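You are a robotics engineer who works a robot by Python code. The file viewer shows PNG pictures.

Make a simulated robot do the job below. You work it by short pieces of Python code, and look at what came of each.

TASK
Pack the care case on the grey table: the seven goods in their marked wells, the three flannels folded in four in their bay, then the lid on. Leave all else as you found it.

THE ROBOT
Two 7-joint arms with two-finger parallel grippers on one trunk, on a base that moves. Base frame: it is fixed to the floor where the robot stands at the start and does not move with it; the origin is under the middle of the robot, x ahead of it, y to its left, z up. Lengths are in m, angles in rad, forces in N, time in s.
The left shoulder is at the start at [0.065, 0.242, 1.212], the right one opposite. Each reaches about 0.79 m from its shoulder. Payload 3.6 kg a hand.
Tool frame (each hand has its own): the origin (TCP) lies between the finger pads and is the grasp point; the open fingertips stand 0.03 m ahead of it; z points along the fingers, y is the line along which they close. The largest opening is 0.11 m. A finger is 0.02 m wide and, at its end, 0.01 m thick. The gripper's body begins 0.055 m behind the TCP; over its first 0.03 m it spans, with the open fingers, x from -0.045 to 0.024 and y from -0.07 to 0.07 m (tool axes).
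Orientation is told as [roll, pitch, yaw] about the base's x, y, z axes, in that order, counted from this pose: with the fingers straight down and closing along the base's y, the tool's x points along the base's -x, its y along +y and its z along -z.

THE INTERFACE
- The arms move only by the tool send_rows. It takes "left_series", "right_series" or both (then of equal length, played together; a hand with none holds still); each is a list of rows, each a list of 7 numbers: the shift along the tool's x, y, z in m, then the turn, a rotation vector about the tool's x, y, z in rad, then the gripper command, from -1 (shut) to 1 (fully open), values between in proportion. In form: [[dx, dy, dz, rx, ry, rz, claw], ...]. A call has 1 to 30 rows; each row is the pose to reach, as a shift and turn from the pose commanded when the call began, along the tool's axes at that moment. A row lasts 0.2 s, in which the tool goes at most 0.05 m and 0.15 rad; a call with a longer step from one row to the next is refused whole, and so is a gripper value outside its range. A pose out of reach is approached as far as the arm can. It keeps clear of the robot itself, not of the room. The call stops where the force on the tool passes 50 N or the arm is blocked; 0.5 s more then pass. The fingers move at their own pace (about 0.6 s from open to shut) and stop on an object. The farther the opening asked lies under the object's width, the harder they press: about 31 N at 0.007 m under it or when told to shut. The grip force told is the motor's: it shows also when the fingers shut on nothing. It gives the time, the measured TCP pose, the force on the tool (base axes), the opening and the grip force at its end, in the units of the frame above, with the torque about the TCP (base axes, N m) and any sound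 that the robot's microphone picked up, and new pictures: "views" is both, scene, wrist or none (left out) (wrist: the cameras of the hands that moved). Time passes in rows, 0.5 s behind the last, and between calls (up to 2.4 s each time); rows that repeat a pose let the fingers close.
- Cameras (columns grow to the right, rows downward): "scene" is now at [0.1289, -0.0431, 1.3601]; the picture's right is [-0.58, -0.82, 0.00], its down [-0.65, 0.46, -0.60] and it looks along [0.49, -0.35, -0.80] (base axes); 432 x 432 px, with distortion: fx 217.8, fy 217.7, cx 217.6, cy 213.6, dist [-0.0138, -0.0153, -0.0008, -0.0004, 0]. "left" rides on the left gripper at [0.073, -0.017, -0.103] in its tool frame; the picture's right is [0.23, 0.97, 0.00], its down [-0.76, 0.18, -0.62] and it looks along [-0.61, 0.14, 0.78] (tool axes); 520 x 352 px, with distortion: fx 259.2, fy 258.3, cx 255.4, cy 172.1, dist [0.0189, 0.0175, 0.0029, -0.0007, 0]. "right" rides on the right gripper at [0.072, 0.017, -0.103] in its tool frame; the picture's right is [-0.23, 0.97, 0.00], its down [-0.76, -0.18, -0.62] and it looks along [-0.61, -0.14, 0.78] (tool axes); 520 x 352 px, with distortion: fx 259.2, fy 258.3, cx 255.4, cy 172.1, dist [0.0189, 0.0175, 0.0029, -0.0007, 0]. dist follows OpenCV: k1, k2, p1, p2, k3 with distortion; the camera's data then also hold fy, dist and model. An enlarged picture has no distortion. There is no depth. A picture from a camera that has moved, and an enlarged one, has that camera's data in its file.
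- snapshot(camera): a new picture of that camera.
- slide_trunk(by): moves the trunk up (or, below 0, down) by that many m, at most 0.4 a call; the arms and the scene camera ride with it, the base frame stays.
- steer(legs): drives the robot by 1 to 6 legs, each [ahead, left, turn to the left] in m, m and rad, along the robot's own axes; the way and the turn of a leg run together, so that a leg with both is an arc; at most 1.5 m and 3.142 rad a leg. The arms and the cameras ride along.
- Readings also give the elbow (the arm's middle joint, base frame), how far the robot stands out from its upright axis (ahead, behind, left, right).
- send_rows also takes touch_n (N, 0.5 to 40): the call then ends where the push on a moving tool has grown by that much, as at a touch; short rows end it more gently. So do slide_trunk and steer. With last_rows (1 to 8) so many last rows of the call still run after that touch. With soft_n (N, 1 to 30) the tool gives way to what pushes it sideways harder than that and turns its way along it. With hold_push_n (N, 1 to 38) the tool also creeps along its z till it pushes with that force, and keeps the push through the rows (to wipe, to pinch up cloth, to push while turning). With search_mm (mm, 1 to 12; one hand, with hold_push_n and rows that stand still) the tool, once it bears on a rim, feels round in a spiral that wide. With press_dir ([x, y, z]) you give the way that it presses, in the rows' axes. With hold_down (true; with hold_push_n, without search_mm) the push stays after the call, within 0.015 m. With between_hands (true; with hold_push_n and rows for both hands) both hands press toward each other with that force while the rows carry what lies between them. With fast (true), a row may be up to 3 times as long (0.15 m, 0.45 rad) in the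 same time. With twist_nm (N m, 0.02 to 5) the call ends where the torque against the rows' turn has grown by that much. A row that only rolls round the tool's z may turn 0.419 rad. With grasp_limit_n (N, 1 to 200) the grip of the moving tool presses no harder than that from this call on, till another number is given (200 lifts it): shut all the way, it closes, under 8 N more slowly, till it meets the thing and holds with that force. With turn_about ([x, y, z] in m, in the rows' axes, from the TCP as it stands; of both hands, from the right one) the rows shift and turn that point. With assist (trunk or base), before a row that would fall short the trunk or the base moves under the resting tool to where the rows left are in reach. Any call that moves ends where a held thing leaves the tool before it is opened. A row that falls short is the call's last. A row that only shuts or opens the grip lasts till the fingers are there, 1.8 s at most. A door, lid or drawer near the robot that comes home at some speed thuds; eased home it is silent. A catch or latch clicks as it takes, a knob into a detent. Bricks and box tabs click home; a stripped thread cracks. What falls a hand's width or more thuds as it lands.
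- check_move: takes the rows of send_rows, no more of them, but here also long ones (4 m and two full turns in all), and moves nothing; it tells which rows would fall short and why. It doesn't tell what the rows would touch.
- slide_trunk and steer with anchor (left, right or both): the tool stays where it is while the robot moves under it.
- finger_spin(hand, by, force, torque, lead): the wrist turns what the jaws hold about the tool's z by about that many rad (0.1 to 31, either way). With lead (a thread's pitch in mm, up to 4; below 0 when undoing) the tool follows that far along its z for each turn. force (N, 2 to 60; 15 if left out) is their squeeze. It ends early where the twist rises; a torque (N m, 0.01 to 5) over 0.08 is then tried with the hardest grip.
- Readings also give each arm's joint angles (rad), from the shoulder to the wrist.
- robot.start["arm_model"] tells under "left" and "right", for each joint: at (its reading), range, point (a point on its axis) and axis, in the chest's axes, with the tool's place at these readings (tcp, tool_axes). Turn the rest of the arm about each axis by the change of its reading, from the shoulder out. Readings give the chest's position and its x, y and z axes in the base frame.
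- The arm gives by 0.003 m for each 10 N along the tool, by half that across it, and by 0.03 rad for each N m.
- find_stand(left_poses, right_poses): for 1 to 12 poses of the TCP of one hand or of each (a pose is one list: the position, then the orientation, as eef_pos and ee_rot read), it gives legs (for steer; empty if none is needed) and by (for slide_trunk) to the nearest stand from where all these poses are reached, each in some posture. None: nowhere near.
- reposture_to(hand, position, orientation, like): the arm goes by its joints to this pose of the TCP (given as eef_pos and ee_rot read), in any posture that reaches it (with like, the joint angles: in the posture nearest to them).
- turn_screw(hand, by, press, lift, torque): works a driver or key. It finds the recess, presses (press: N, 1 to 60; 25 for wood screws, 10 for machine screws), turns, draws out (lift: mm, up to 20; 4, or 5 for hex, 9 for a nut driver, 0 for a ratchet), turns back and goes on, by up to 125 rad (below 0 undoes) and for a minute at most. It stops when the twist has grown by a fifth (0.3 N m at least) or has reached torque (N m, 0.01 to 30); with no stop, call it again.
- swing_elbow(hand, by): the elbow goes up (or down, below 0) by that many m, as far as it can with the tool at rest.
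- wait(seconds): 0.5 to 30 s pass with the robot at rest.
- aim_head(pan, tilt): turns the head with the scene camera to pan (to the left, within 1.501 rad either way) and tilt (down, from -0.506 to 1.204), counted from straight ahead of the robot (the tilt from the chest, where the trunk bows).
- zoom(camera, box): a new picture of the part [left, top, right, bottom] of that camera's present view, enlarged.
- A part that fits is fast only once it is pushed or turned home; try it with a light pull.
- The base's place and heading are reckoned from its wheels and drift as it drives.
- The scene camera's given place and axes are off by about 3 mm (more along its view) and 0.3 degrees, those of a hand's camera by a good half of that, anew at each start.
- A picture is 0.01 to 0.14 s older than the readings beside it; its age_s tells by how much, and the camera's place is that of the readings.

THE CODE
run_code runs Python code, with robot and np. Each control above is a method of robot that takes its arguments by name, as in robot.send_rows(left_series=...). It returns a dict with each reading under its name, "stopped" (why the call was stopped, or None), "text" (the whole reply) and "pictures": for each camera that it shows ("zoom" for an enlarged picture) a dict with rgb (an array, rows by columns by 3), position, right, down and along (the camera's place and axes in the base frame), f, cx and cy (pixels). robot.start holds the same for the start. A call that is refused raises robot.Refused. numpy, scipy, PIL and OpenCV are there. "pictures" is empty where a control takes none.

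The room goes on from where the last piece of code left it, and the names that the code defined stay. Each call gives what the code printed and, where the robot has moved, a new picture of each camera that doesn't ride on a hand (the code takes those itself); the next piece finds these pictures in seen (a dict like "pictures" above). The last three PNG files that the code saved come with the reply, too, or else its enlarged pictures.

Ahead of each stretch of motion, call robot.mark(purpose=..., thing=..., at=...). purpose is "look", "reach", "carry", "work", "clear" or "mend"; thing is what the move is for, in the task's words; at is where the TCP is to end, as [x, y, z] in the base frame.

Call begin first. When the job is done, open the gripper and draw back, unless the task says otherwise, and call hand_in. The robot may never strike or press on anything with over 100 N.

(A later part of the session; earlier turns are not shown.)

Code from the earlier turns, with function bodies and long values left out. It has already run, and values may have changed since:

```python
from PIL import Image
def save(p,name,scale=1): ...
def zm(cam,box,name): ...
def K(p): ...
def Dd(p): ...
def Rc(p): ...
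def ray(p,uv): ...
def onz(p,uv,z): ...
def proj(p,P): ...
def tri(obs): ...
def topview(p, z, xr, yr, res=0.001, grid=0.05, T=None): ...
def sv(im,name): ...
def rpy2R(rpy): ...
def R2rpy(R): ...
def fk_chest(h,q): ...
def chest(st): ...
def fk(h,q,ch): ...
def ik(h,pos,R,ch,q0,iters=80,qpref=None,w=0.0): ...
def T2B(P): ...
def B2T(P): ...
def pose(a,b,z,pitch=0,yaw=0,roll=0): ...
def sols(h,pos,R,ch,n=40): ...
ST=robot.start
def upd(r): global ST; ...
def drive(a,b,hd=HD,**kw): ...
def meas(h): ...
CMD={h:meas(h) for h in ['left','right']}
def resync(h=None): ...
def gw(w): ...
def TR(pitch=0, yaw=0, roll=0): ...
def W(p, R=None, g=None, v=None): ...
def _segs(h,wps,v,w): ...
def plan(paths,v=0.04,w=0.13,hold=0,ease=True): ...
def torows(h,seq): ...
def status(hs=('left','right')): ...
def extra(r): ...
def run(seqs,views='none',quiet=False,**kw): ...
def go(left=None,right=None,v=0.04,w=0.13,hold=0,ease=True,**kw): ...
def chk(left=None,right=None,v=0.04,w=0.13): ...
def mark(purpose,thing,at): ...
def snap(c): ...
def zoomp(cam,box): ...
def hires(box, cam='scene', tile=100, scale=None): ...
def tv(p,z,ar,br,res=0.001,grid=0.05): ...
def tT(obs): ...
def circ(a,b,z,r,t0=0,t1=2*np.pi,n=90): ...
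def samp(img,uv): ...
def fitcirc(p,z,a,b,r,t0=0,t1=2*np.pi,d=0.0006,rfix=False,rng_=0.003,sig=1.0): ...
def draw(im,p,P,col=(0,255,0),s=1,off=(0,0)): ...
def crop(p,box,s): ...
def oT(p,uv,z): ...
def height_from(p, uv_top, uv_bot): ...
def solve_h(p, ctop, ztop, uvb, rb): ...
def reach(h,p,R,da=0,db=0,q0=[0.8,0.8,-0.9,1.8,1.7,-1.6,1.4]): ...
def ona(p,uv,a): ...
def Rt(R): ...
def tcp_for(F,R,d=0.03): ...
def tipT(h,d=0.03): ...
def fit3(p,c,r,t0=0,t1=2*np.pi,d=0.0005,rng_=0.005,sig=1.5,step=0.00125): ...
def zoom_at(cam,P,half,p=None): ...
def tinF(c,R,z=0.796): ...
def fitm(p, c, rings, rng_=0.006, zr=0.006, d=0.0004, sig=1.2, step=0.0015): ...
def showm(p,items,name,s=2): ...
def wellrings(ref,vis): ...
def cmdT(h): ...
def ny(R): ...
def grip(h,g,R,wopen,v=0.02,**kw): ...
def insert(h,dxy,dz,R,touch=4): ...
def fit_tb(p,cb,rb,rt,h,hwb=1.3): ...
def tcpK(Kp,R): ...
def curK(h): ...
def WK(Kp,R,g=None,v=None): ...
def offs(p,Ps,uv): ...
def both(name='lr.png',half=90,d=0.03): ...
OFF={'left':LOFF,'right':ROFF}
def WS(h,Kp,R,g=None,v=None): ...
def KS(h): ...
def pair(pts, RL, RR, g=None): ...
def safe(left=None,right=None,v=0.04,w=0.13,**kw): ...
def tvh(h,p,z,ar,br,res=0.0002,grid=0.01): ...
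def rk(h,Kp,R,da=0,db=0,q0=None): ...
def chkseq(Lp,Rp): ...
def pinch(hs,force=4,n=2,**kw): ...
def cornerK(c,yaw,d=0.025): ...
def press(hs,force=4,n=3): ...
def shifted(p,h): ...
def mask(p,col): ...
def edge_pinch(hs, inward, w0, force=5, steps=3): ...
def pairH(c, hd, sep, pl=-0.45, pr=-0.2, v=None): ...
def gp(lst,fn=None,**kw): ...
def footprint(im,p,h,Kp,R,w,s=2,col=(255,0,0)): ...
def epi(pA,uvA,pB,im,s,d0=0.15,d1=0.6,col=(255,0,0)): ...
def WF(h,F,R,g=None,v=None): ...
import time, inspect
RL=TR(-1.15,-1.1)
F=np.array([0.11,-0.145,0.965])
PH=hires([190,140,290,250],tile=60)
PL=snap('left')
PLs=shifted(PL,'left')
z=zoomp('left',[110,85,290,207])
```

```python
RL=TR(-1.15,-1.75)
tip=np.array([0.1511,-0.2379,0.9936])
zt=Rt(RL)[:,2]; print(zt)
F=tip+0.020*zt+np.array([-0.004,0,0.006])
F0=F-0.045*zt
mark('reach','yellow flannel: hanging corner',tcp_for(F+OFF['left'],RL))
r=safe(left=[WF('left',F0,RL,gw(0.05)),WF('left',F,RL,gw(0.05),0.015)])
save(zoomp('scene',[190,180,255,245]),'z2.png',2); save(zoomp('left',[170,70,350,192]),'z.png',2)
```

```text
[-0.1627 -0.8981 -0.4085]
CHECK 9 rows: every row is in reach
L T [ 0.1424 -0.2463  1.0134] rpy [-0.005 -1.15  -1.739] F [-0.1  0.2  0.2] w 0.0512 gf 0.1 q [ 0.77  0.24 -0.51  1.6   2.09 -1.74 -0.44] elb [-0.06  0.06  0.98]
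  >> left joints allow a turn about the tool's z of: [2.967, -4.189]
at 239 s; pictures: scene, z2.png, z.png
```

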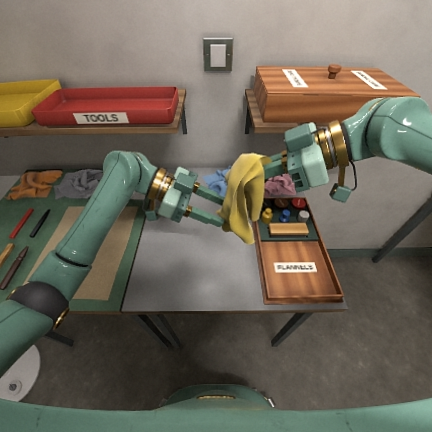

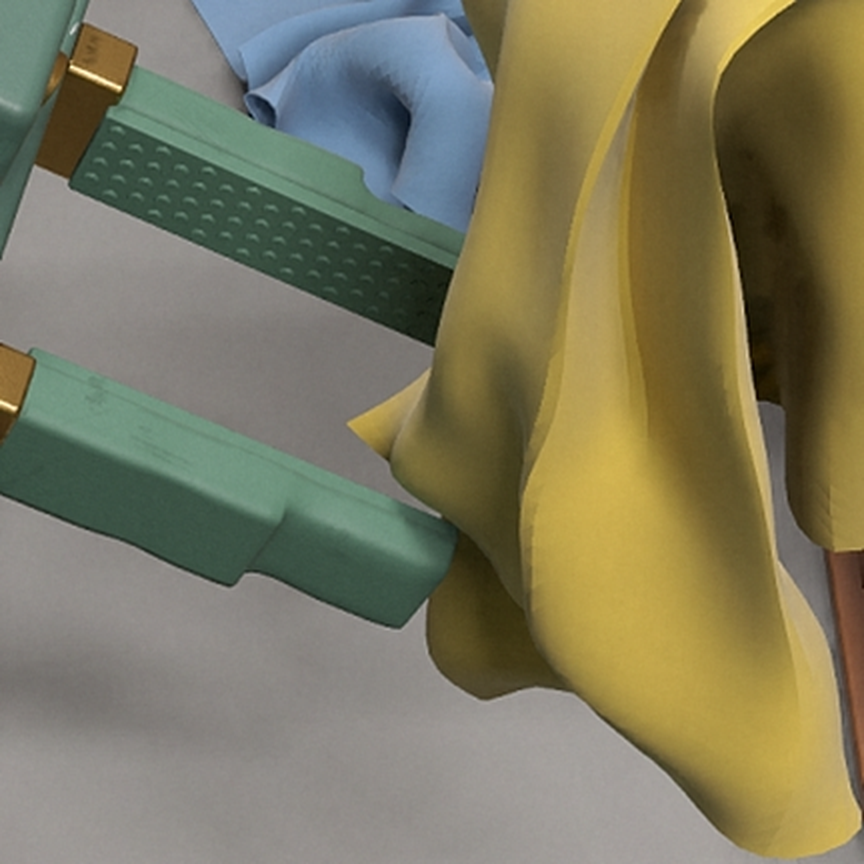

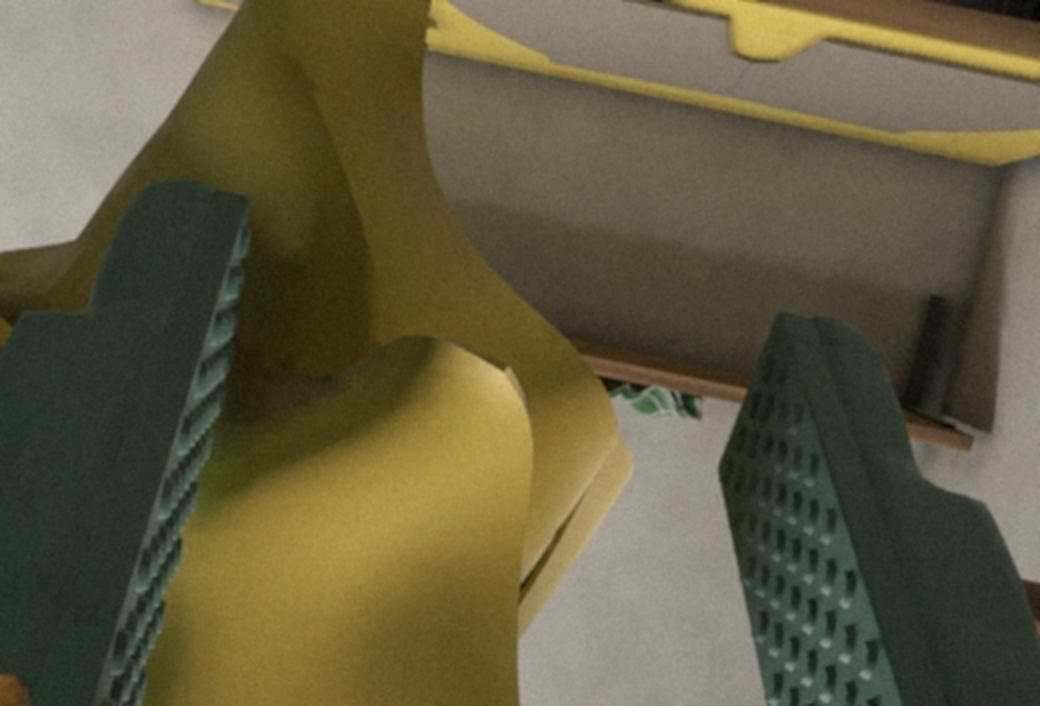

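```python
F2=F+np.array([0.003,0.0,0.005])
seq=plan({'left':[WF('left',F2,RL,gw(0.04))]},v=0.02)
seq['left']+= [(seq['left'][-1][0],seq['left'][-1][1],-1.0)]*2
r=run(seq)
save(zoomp('scene',[190,180,255,245]),'z2.png',2); save(zoomp('left',[170,70,350,192]),'z.png',2)
```

```text
L T [ 0.1455 -0.2461  1.0178] rpy [-0.009 -1.149 -1.733] F [-0.2  0.2  0.2] w 0.0022 gf 30.5 q [ 0.79  0.24 -0.51  1.6   2.1  -1.74 -0.43] elb [-0.06  0.06  0.98]
  >> left joints allow a turn about the tool's z of: [2.967, -4.189]
at 241 s; pictures: scene, z2.png, z.png
```

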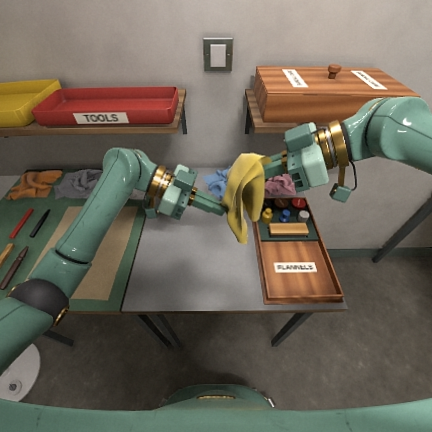

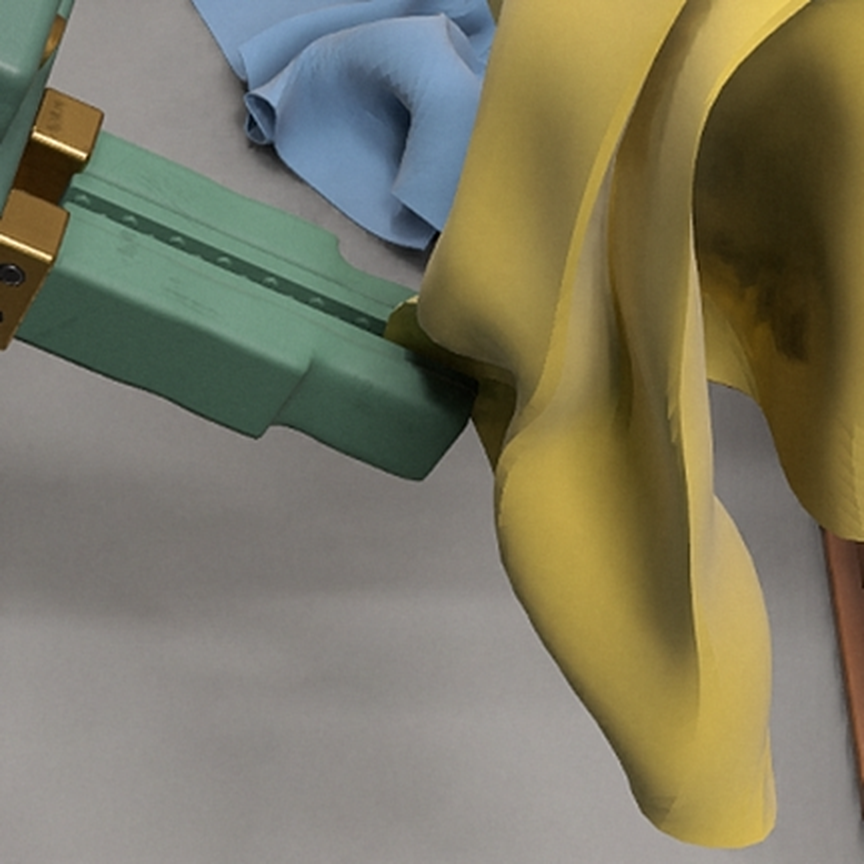

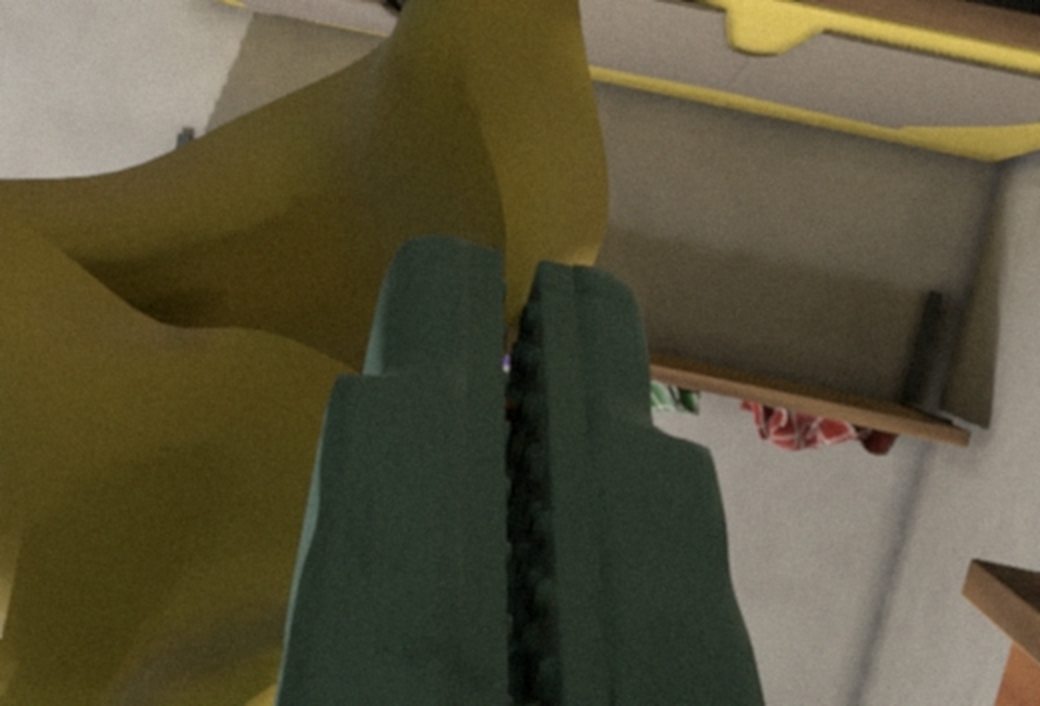

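```python
RL=TR(-0.8,-1.4)
F=np.array([0.12,-0.13,1.13])
mark('work','yellow flannel: spread it',tcp_for(F+OFF['left'],RL))
r=safe(left=[WF('left',[0.135,-0.20,1.04],TR(-1.05,-1.6),-1.0),WF('left',F,RL,-1.0)],v=0.03,touch_n=3)
PH=hires([150,110,300,260],tile=72); save(PH,'h.png',1); save(snap('right'),'r.png',2); save(snap('left'),'l.png',2)
```

```text
CHECK 8 rows: every row is in reach
L T [ 0.109  -0.1261  1.1602] rpy [ 0.    -0.805 -1.395] F [ 0.3 -0.7 -0.2] w 0.0022 gf 31.3 q [ 1.15  0.71 -0.56  2.06  2.25 -1.84  0.35] elb [-0.04  0.19  1.1 ]
  >> left joints allow a turn about the tool's z of: [4.014, -2.967]
at 249 s; pictures: scene, h.png, r.png, l.png
```

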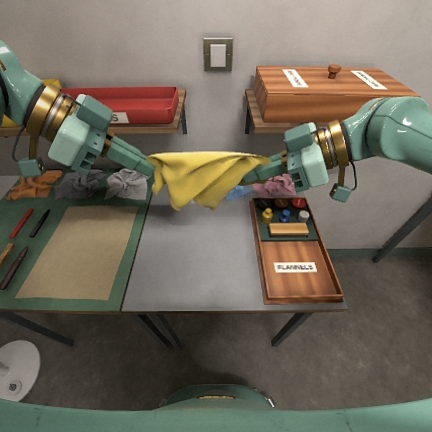

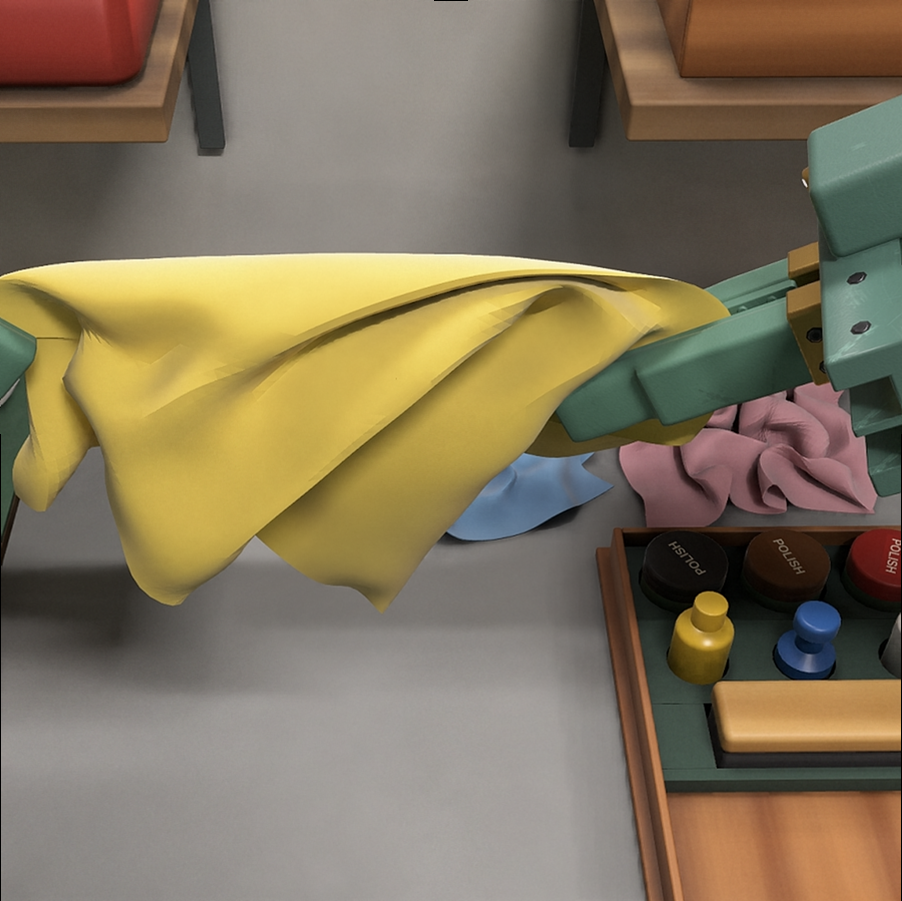

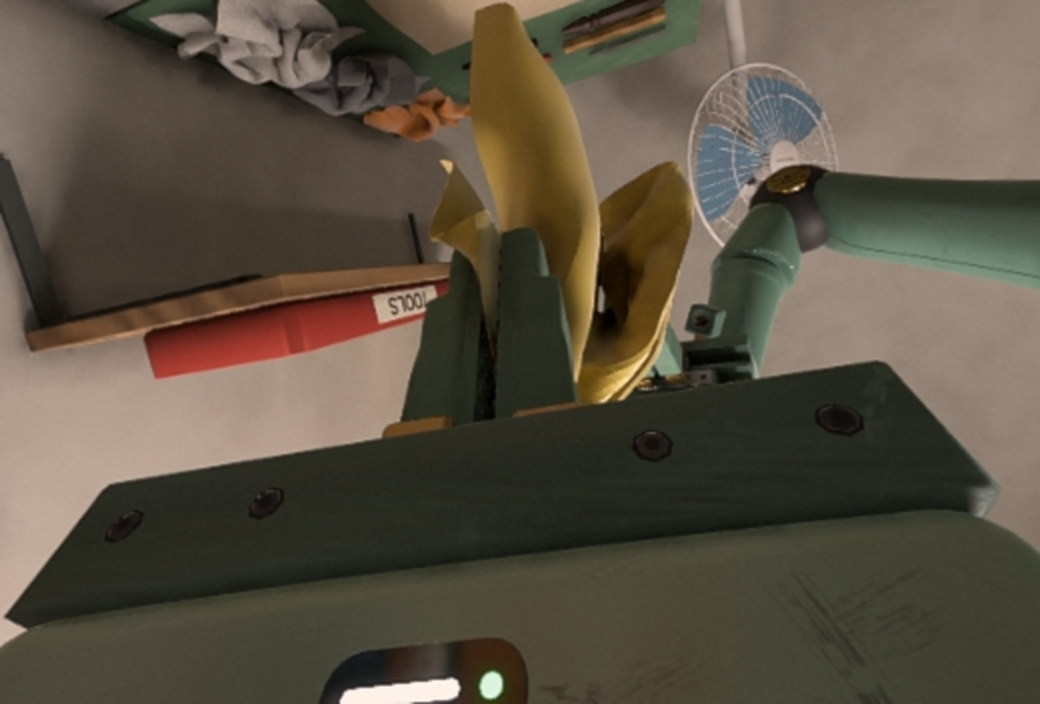

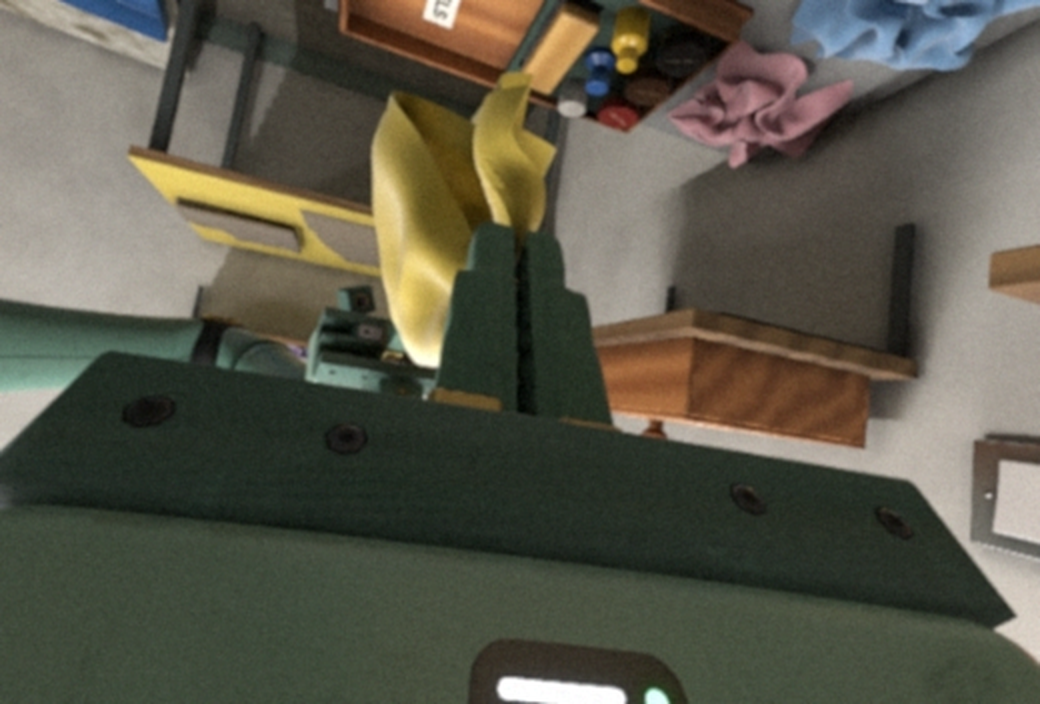

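```python
PH=hires([140,140,280,220],tile=40); print(PH['rgb'].shape); save(PH,'h.png',1)
save(zoomp('left',[160,20,340,190]),'z.png',2); save(zoomp('right',[190,0,370,210]),'z2.png',2)
```

```text
(864, 1512, 3)
at 249 s; pictures: h.png, z.png, z2.png
```

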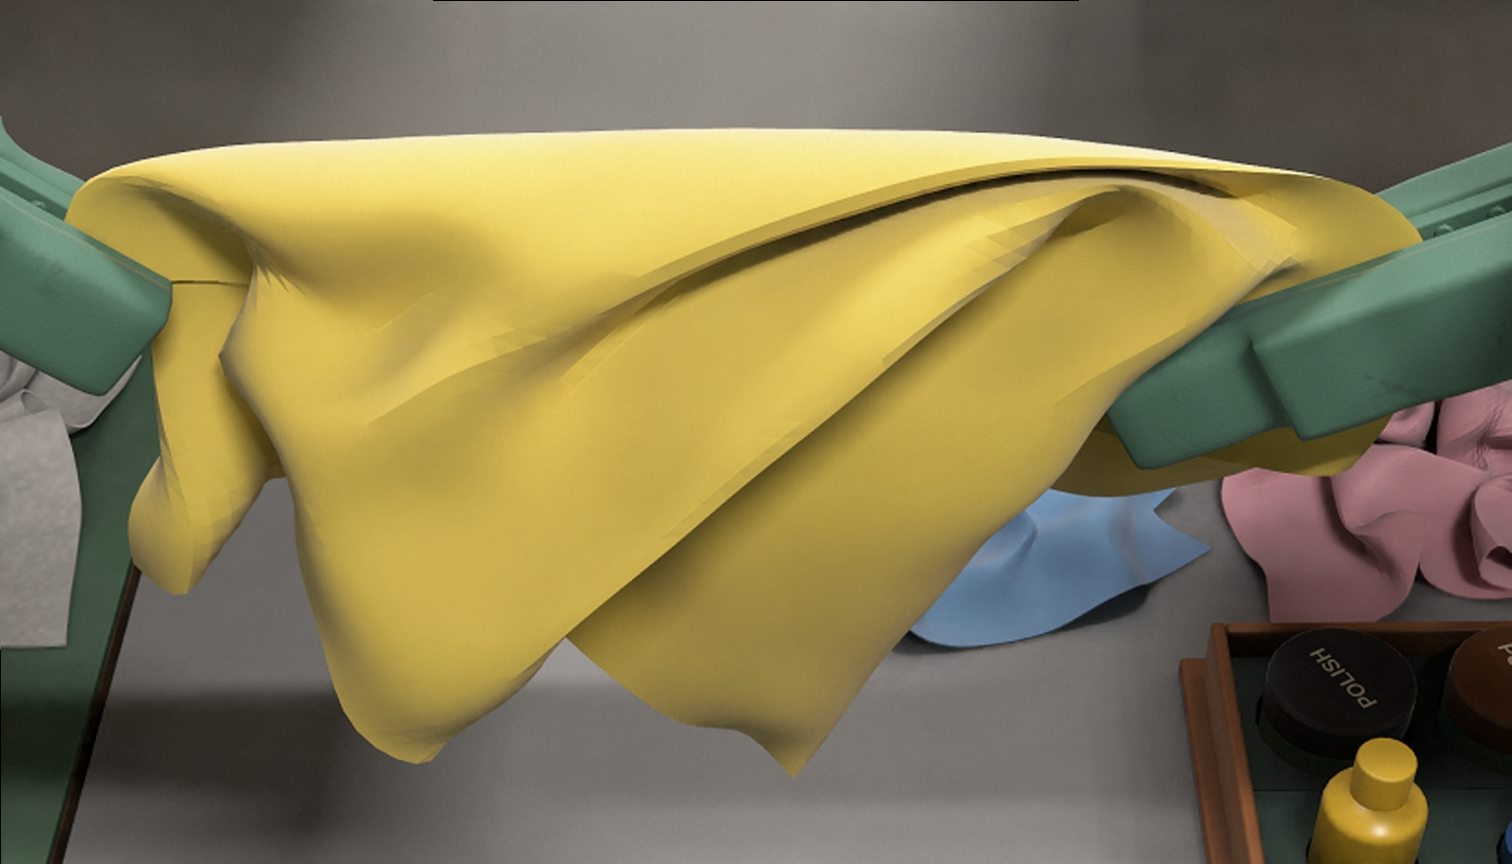

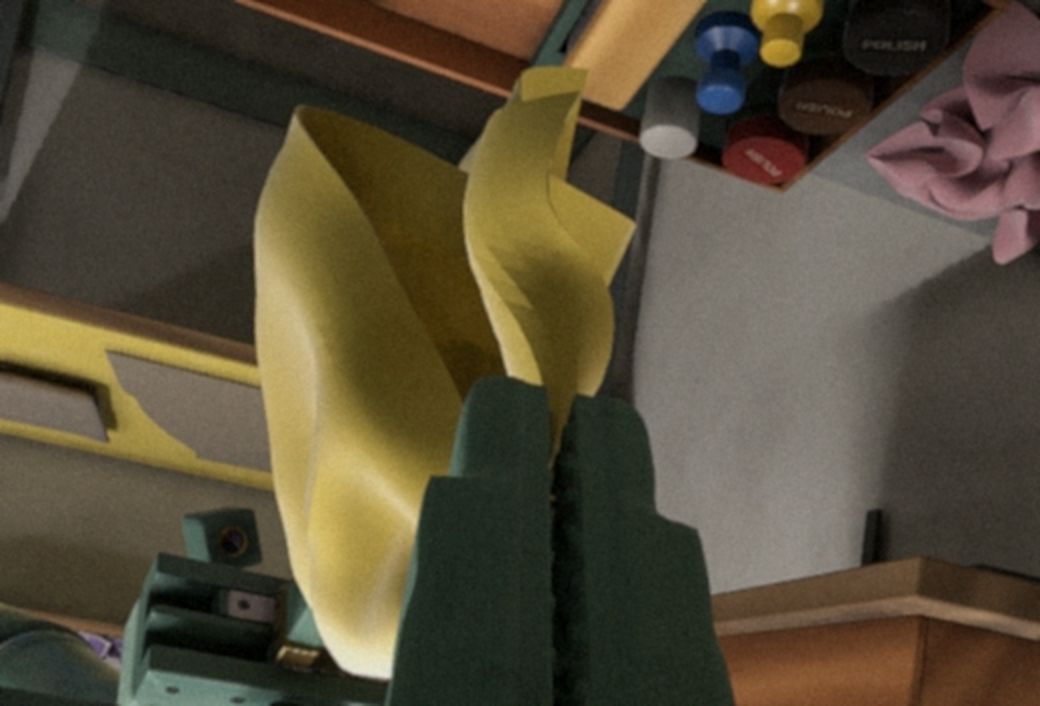

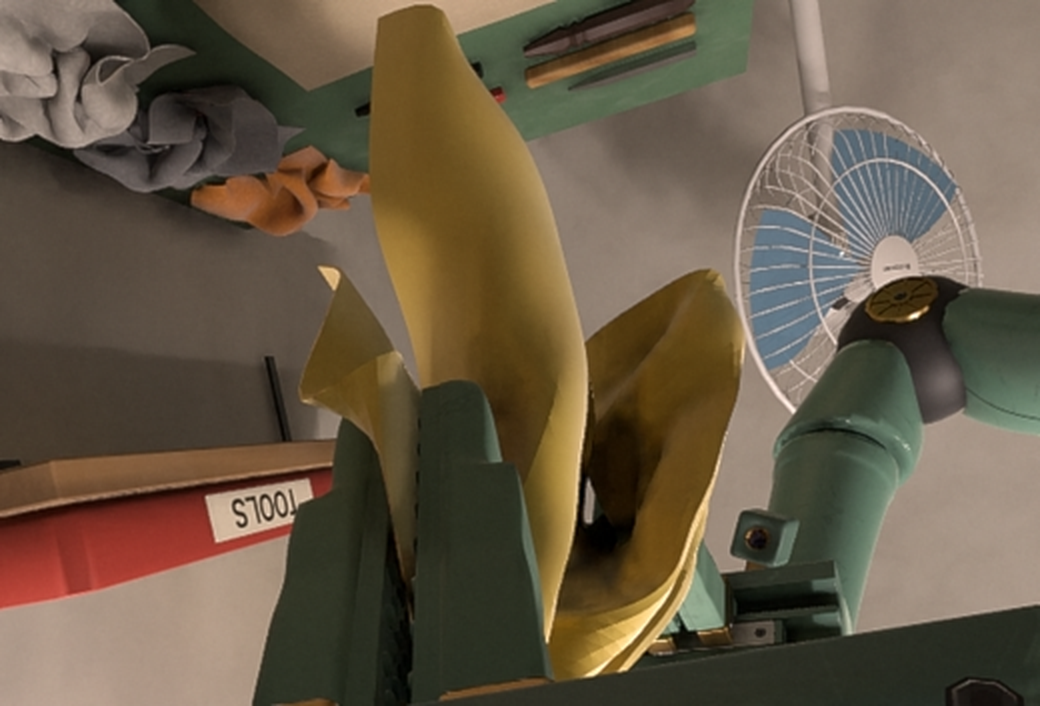

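```python
Fr=tipT('right')-OFF['right']; print(Fr)
RV=CMD['right'][1]
RL=TR(-0.55,-1.4)
F=np.array([0.12,-0.165,1.17])
Fr2=np.array([0.10,-0.37,1.04]); RV2=TR(-1.15,1.3)
mark('clear','yellow flannel: let it hang from one corner',tcp_for(Fr2+OFF['right'],RV2))
Fl=tipT('left')-OFF['left']
r=safe(left=[WF('left',Fl,CMD['left'][1],-1.0),WF('left',(Fl+F)/2,TR(-0.68,-1.4),-1.0),WF('left',F,RL,-1.0)],
       right=[WF('right',Fr+[0,-0.004,-0.004],RV,gw(0.035),0.003),WF('right',Fr+[-0.008,-0.05,-0.04],RV,gw(0.04)),WF('right',Fr2,RV2,gw(0.05))],v=0.03)
PH=hires([140,110,280,270],tile=72); save(PH,'h.png',1); save(snap('right'),'r.png',2); save(snap('left'),'l.png',2)
```

```text
[ 0.1307 -0.2945  1.1006]
CHECK 7 rows: every row is in reach
L T [ 0.111  -0.1664  1.2052] rpy [ 0.003 -0.55  -1.392] F [ 0.4  0.3 -0.3] w 0.0022 gf 31.4 q [ 1.55  0.57 -0.85  1.9   2.4  -2.06  0.64] elb [0.01 0.15 1.19]
R T [ 0.0911 -0.3976  1.0642] rpy [-0.002 -1.154  1.302] F [ 0.1 -0.4 -0.2] w 0.0506 gf 0.0 q [ 1.12  1.24 -1.16  2.19  2.23 -0.64 -0.64] elb [-0.16 -0.77  1.15]
  >> left joints allow a turn about the tool's z of: [4.189, -3.316]
  >> right joints allow a turn about the tool's z of: [4.189, -2.793]
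at 254 s; pictures: scene, h.png, r.png, l.png
```

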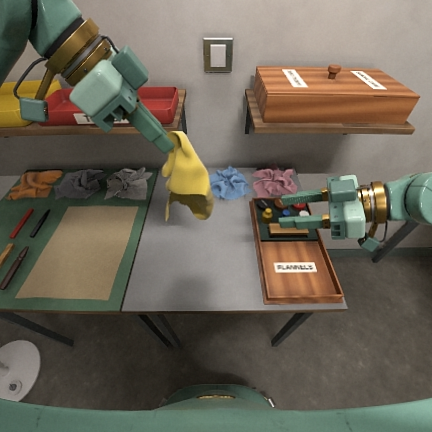

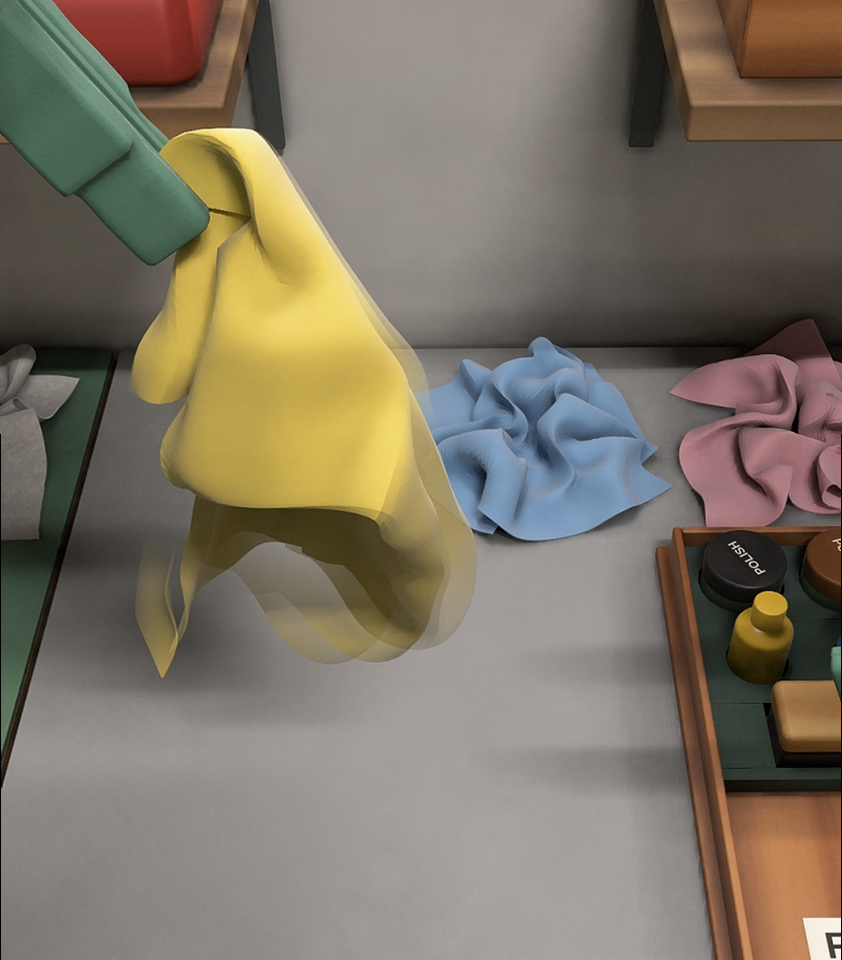

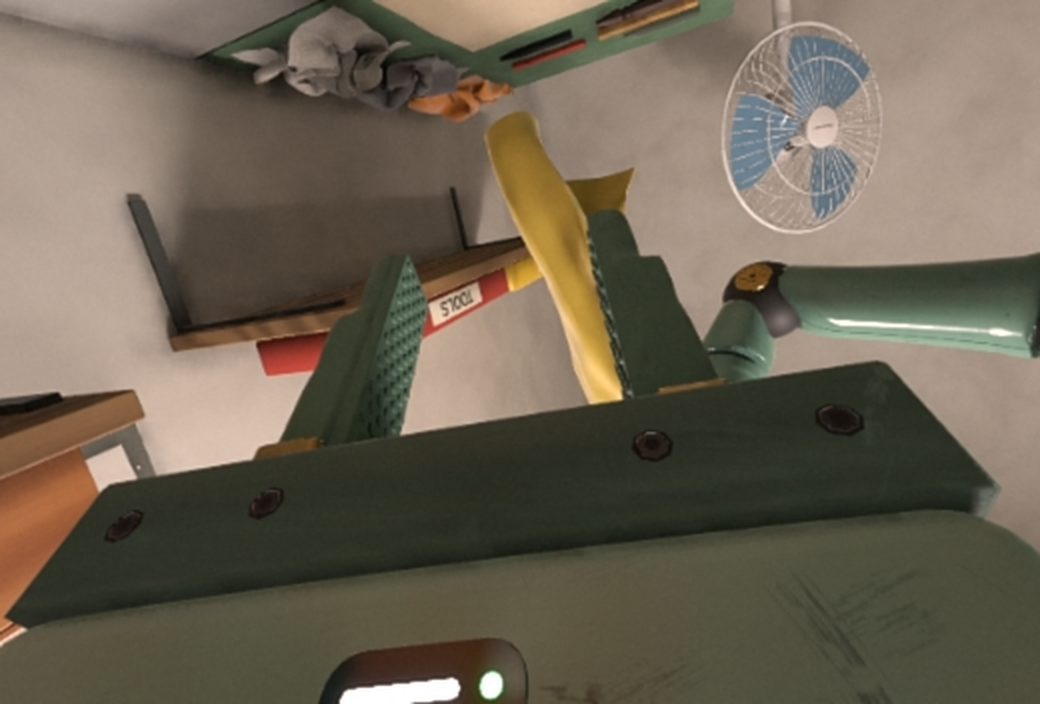

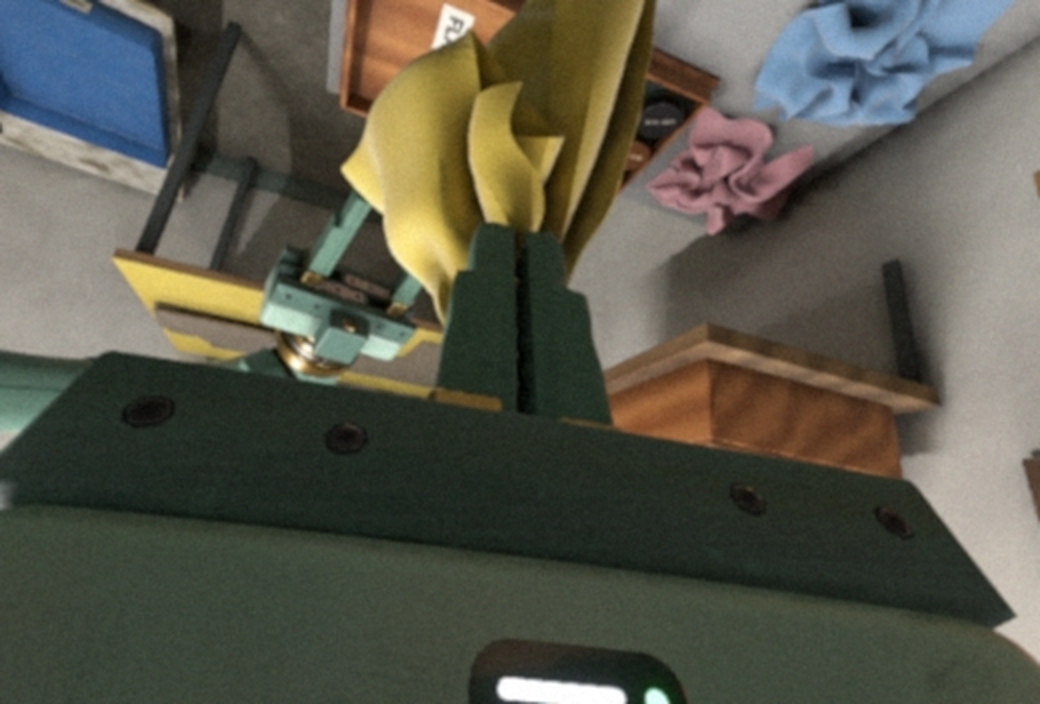

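```python
PH=hires([140,115,235,245],tile=48); print(PH['rgb'].shape); save(PH,'h.png',1); PR=snap('right'); save(zoomp('right',[200,30,380,210]),'r.png',2); save(zoomp('left',[150,0,370,180]),'l.png',2)
```

```text
(1171, 856, 3)
at 256 s; pictures: h.png, r.png, l.png
```

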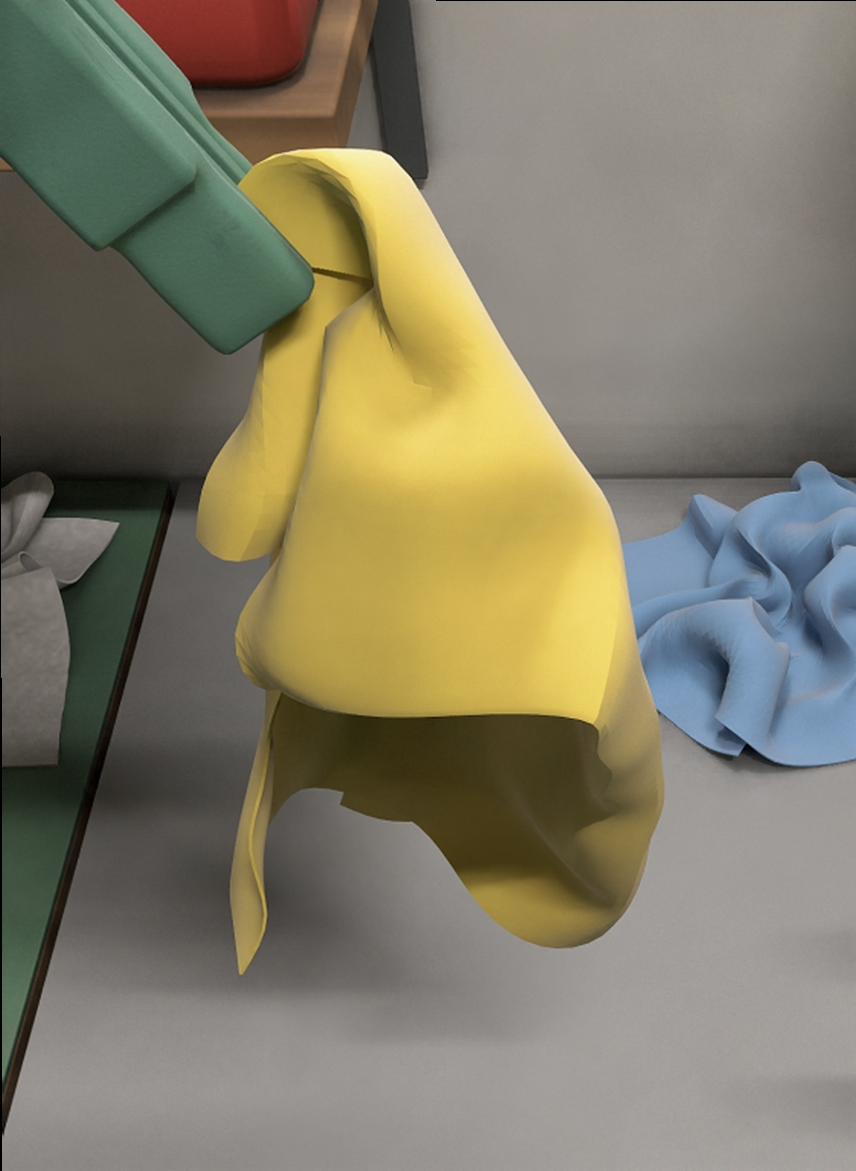

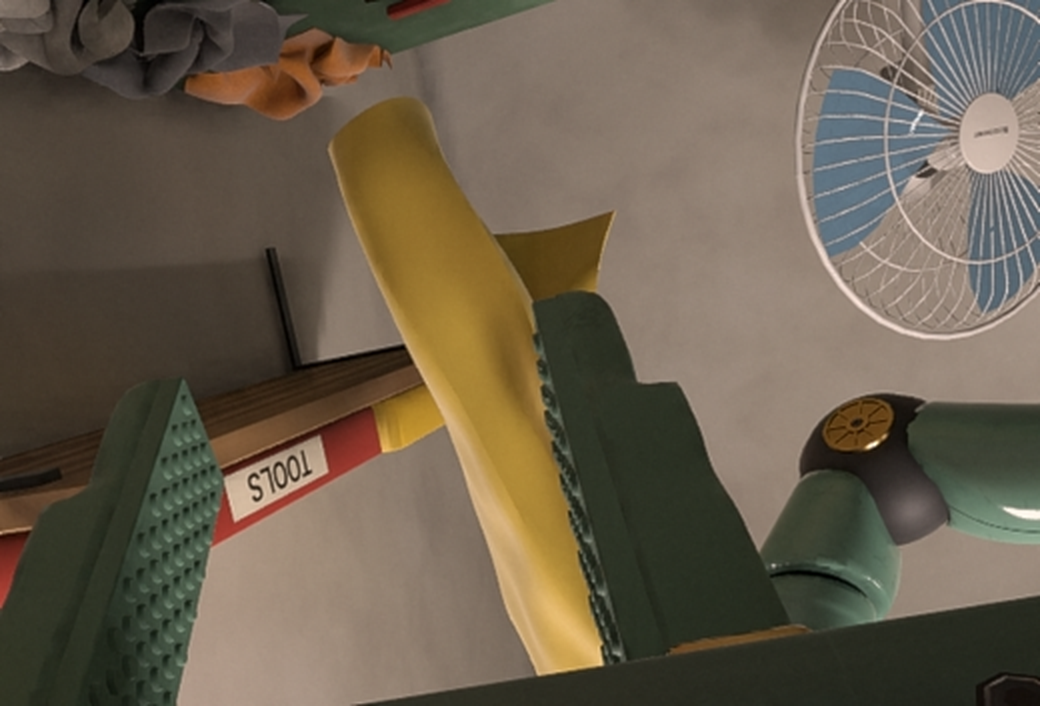

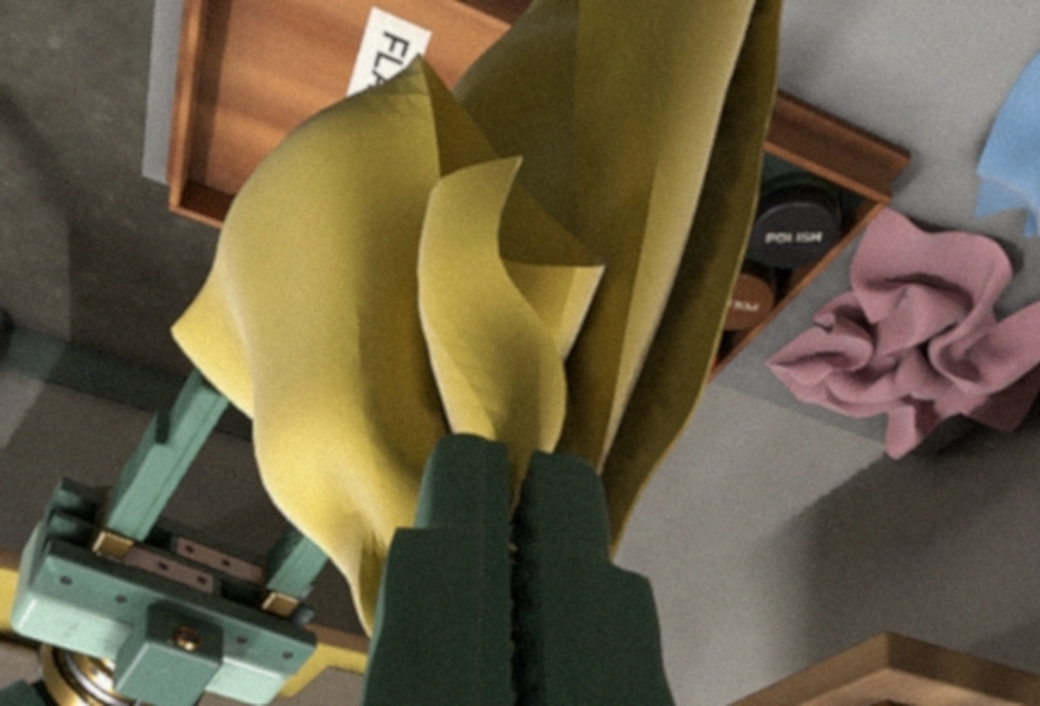

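```python
ZR=zoomp('right',[200,30,380,210]); ZRs=shifted(ZR,'right')
print('corner',tT([(PH,(242,972)),(ZRs,(613/2,212/2))]))
print('bottom',tT([(PH,(560,945)),(ZRs,(400/2,98/2))]))
im=Image.fromarray(ZR['rgb']).resize((1040,706))
for uv in [(232,880),(268,915),(272,700),(345,800),(600,722)]:
    epi(PH,uv,ZRs,im,2,0.25,0.6)
im.save('r.png')
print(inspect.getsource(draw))
```

```text
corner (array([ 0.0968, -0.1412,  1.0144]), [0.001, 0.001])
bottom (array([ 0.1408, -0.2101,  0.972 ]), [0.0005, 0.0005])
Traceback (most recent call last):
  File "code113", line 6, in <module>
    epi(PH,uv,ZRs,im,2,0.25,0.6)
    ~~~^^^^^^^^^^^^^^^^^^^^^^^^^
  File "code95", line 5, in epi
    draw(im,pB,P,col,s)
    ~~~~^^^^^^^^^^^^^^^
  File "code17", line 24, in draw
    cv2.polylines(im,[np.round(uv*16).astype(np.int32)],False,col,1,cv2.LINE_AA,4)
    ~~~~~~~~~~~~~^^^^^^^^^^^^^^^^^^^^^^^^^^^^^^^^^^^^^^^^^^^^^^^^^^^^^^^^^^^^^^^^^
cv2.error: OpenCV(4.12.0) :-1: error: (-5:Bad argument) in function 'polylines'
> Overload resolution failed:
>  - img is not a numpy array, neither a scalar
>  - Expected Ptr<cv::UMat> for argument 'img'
at 256 s; pictures: 748_zoom.png
```

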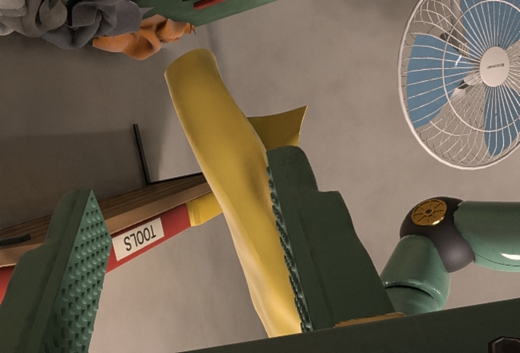

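```python
tip=np.array([0.0968,-0.1412,1.0144])
im=np.array(Image.fromarray(ZR['rgb']).resize((1040,706)))
for uv in [(232,880),(268,915),(272,700),(345,800),(600,722)]:
    epi(PH,uv,ZRs,im,2,0.25,0.6)
sv(im,'r.png')
for pitch,yaw in [(-1.25,0.2),(-1.25,0.5),(-1.1,0.35),(-1.4,0.4)]:
    R=TR(pitch,yaw); zt=Rt(R)[:,2]; F=tip+[0.016,0,0.014]
    print(pitch,yaw); chk(right=[WF('right',[0.03,-0.25,1.04],TR(pitch,0.8),gw(0.05)),WF('right',F-0.05*zt,R,gw(0.05)),WF('right',F,R,gw(0.05))])
```

```text
-1.25 0.2
CHECK 11 rows: right hand would fall short: row 3, 4, 5, 6, 7, 8, 9, 10, 11 (row 3: joint 4 at its end (1 is at the shoulder); short by 0.022 m and 0.07 rad; the last pose is in reach with the trunk moved by 0.05 m; with assist the robot looks for a place from which the rows are in reach)
-1.25 0.5
CHECK 9 rows: right hand would fall short: row 3, 4, 5, 6, 7, 8 (row 3: joint 4 at its end (1 is at the shoulder); short by 0.02 m and 0.07 rad; another posture of the arm reaches the last pose; with assist the robot looks for a place from which the rows are in reach)
-1.1 0.35
CHECK 10 rows: right hand would fall short: row 3, 4, 5, 6, 7, 8, 9, 10 (row 3: joint 4 at its end (1 is at the shoulder); short by 0.021 m and 0.07 rad; another posture of the arm reaches the last pose; with assist the robot looks for a place from which the rows are in reach)
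-1.4 0.4
CHECK 10 rows: right hand would fall short: row 3, 4, 5, 6, 7, 8, 9, 10 (row 3: joint 4 at its end (1 is at the shoulder); short by 0.009 m and 0.035 rad; the last pose is in reach with the trunk moved by 0.05 m; with assist the robot looks for a place from which the rows are in reach)
at 256 s; pictures: scene, r.png
```

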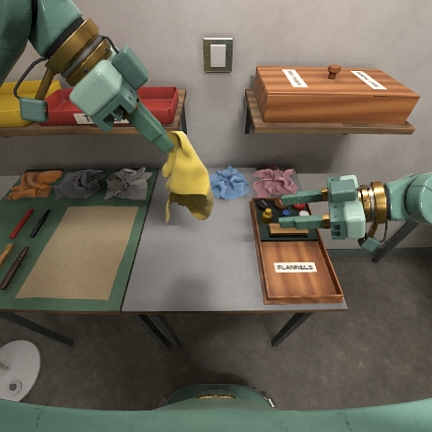

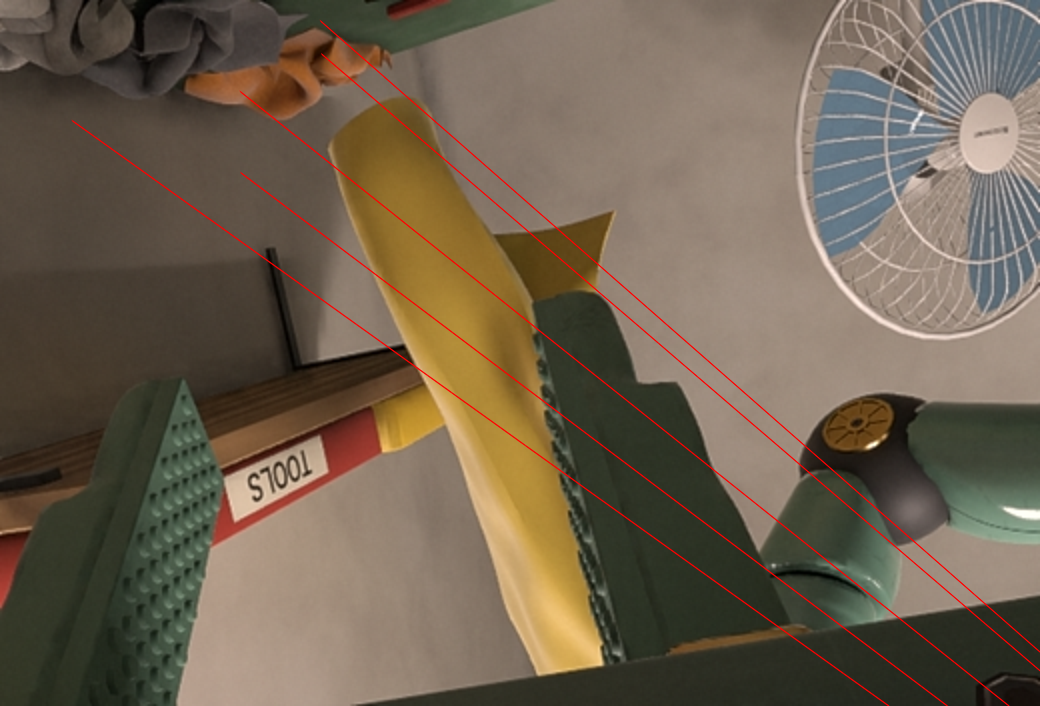

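```python
RL=TR(-0.45,-0.2); F=np.array([0.17,-0.19,1.17])
RV=TR(-1.25,1.2); zt=Rt(RV)[:,2]
Fr=np.array([0.14,-0.205,1.028])-0.10*zt*np.array([1,1,0])+[0,0,-0.005]
mark('reach','yellow flannel: free corner',tcp_for(Fr+OFF['right'],RV))
r=safe(left=[WF('left',F,RL,-1.0)],right=[WF('right',Fr,RV,gw(0.05))],v=0.03,w=0.11)
print(Fr)
```

```text
CHECK 12 rows: every row is in reach
L T [ 0.1509 -0.2041  1.2065] rpy [-0.002 -0.452 -0.198] F [-0.  -0.1 -0.1] w 0.0022 gf 30.9 q [ 1.99  0.39 -1.37  1.81  2.16 -2.04  1.9 ] elb [0.02 0.09 1.3 ]
R T [ 0.0936 -0.3213  1.0451] rpy [-0.002 -1.257  1.205] F [ 0.3 -0.7 -0.8] w 0.0506 gf 0.1 q [ 1.13  1.04 -1.32  2.24  1.41 -0.35 -0.04] elb [-0.11 -0.74  1.12]
  >> left joints allow a turn about the tool's z of: [5.411, -2.094]
  >> right joints allow a turn about the tool's z of: [2.967, -5.934]
[ 0.1056 -0.2934  1.023 ]
at 259 s; pictures: scene
```

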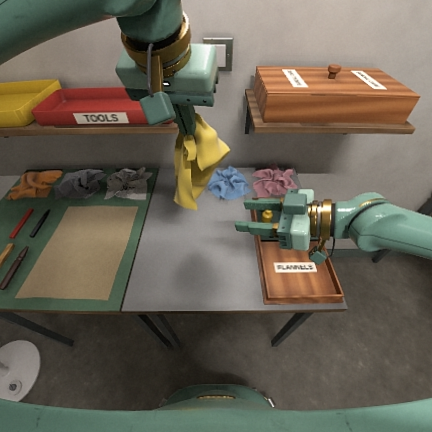

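```python
PH=hires([160,115,260,245],tile=48); print(PH['rgb'].shape); save(PH,'h.png',1); ZR=zoomp('right',[150,20,390,200]); save(ZR,'r.png',2); save(zoomp('left',[150,0,370,180]),'l.png',2)
```

```text
(1170, 901, 3)
at 260 s; pictures: h.png, r.png, l.png
```

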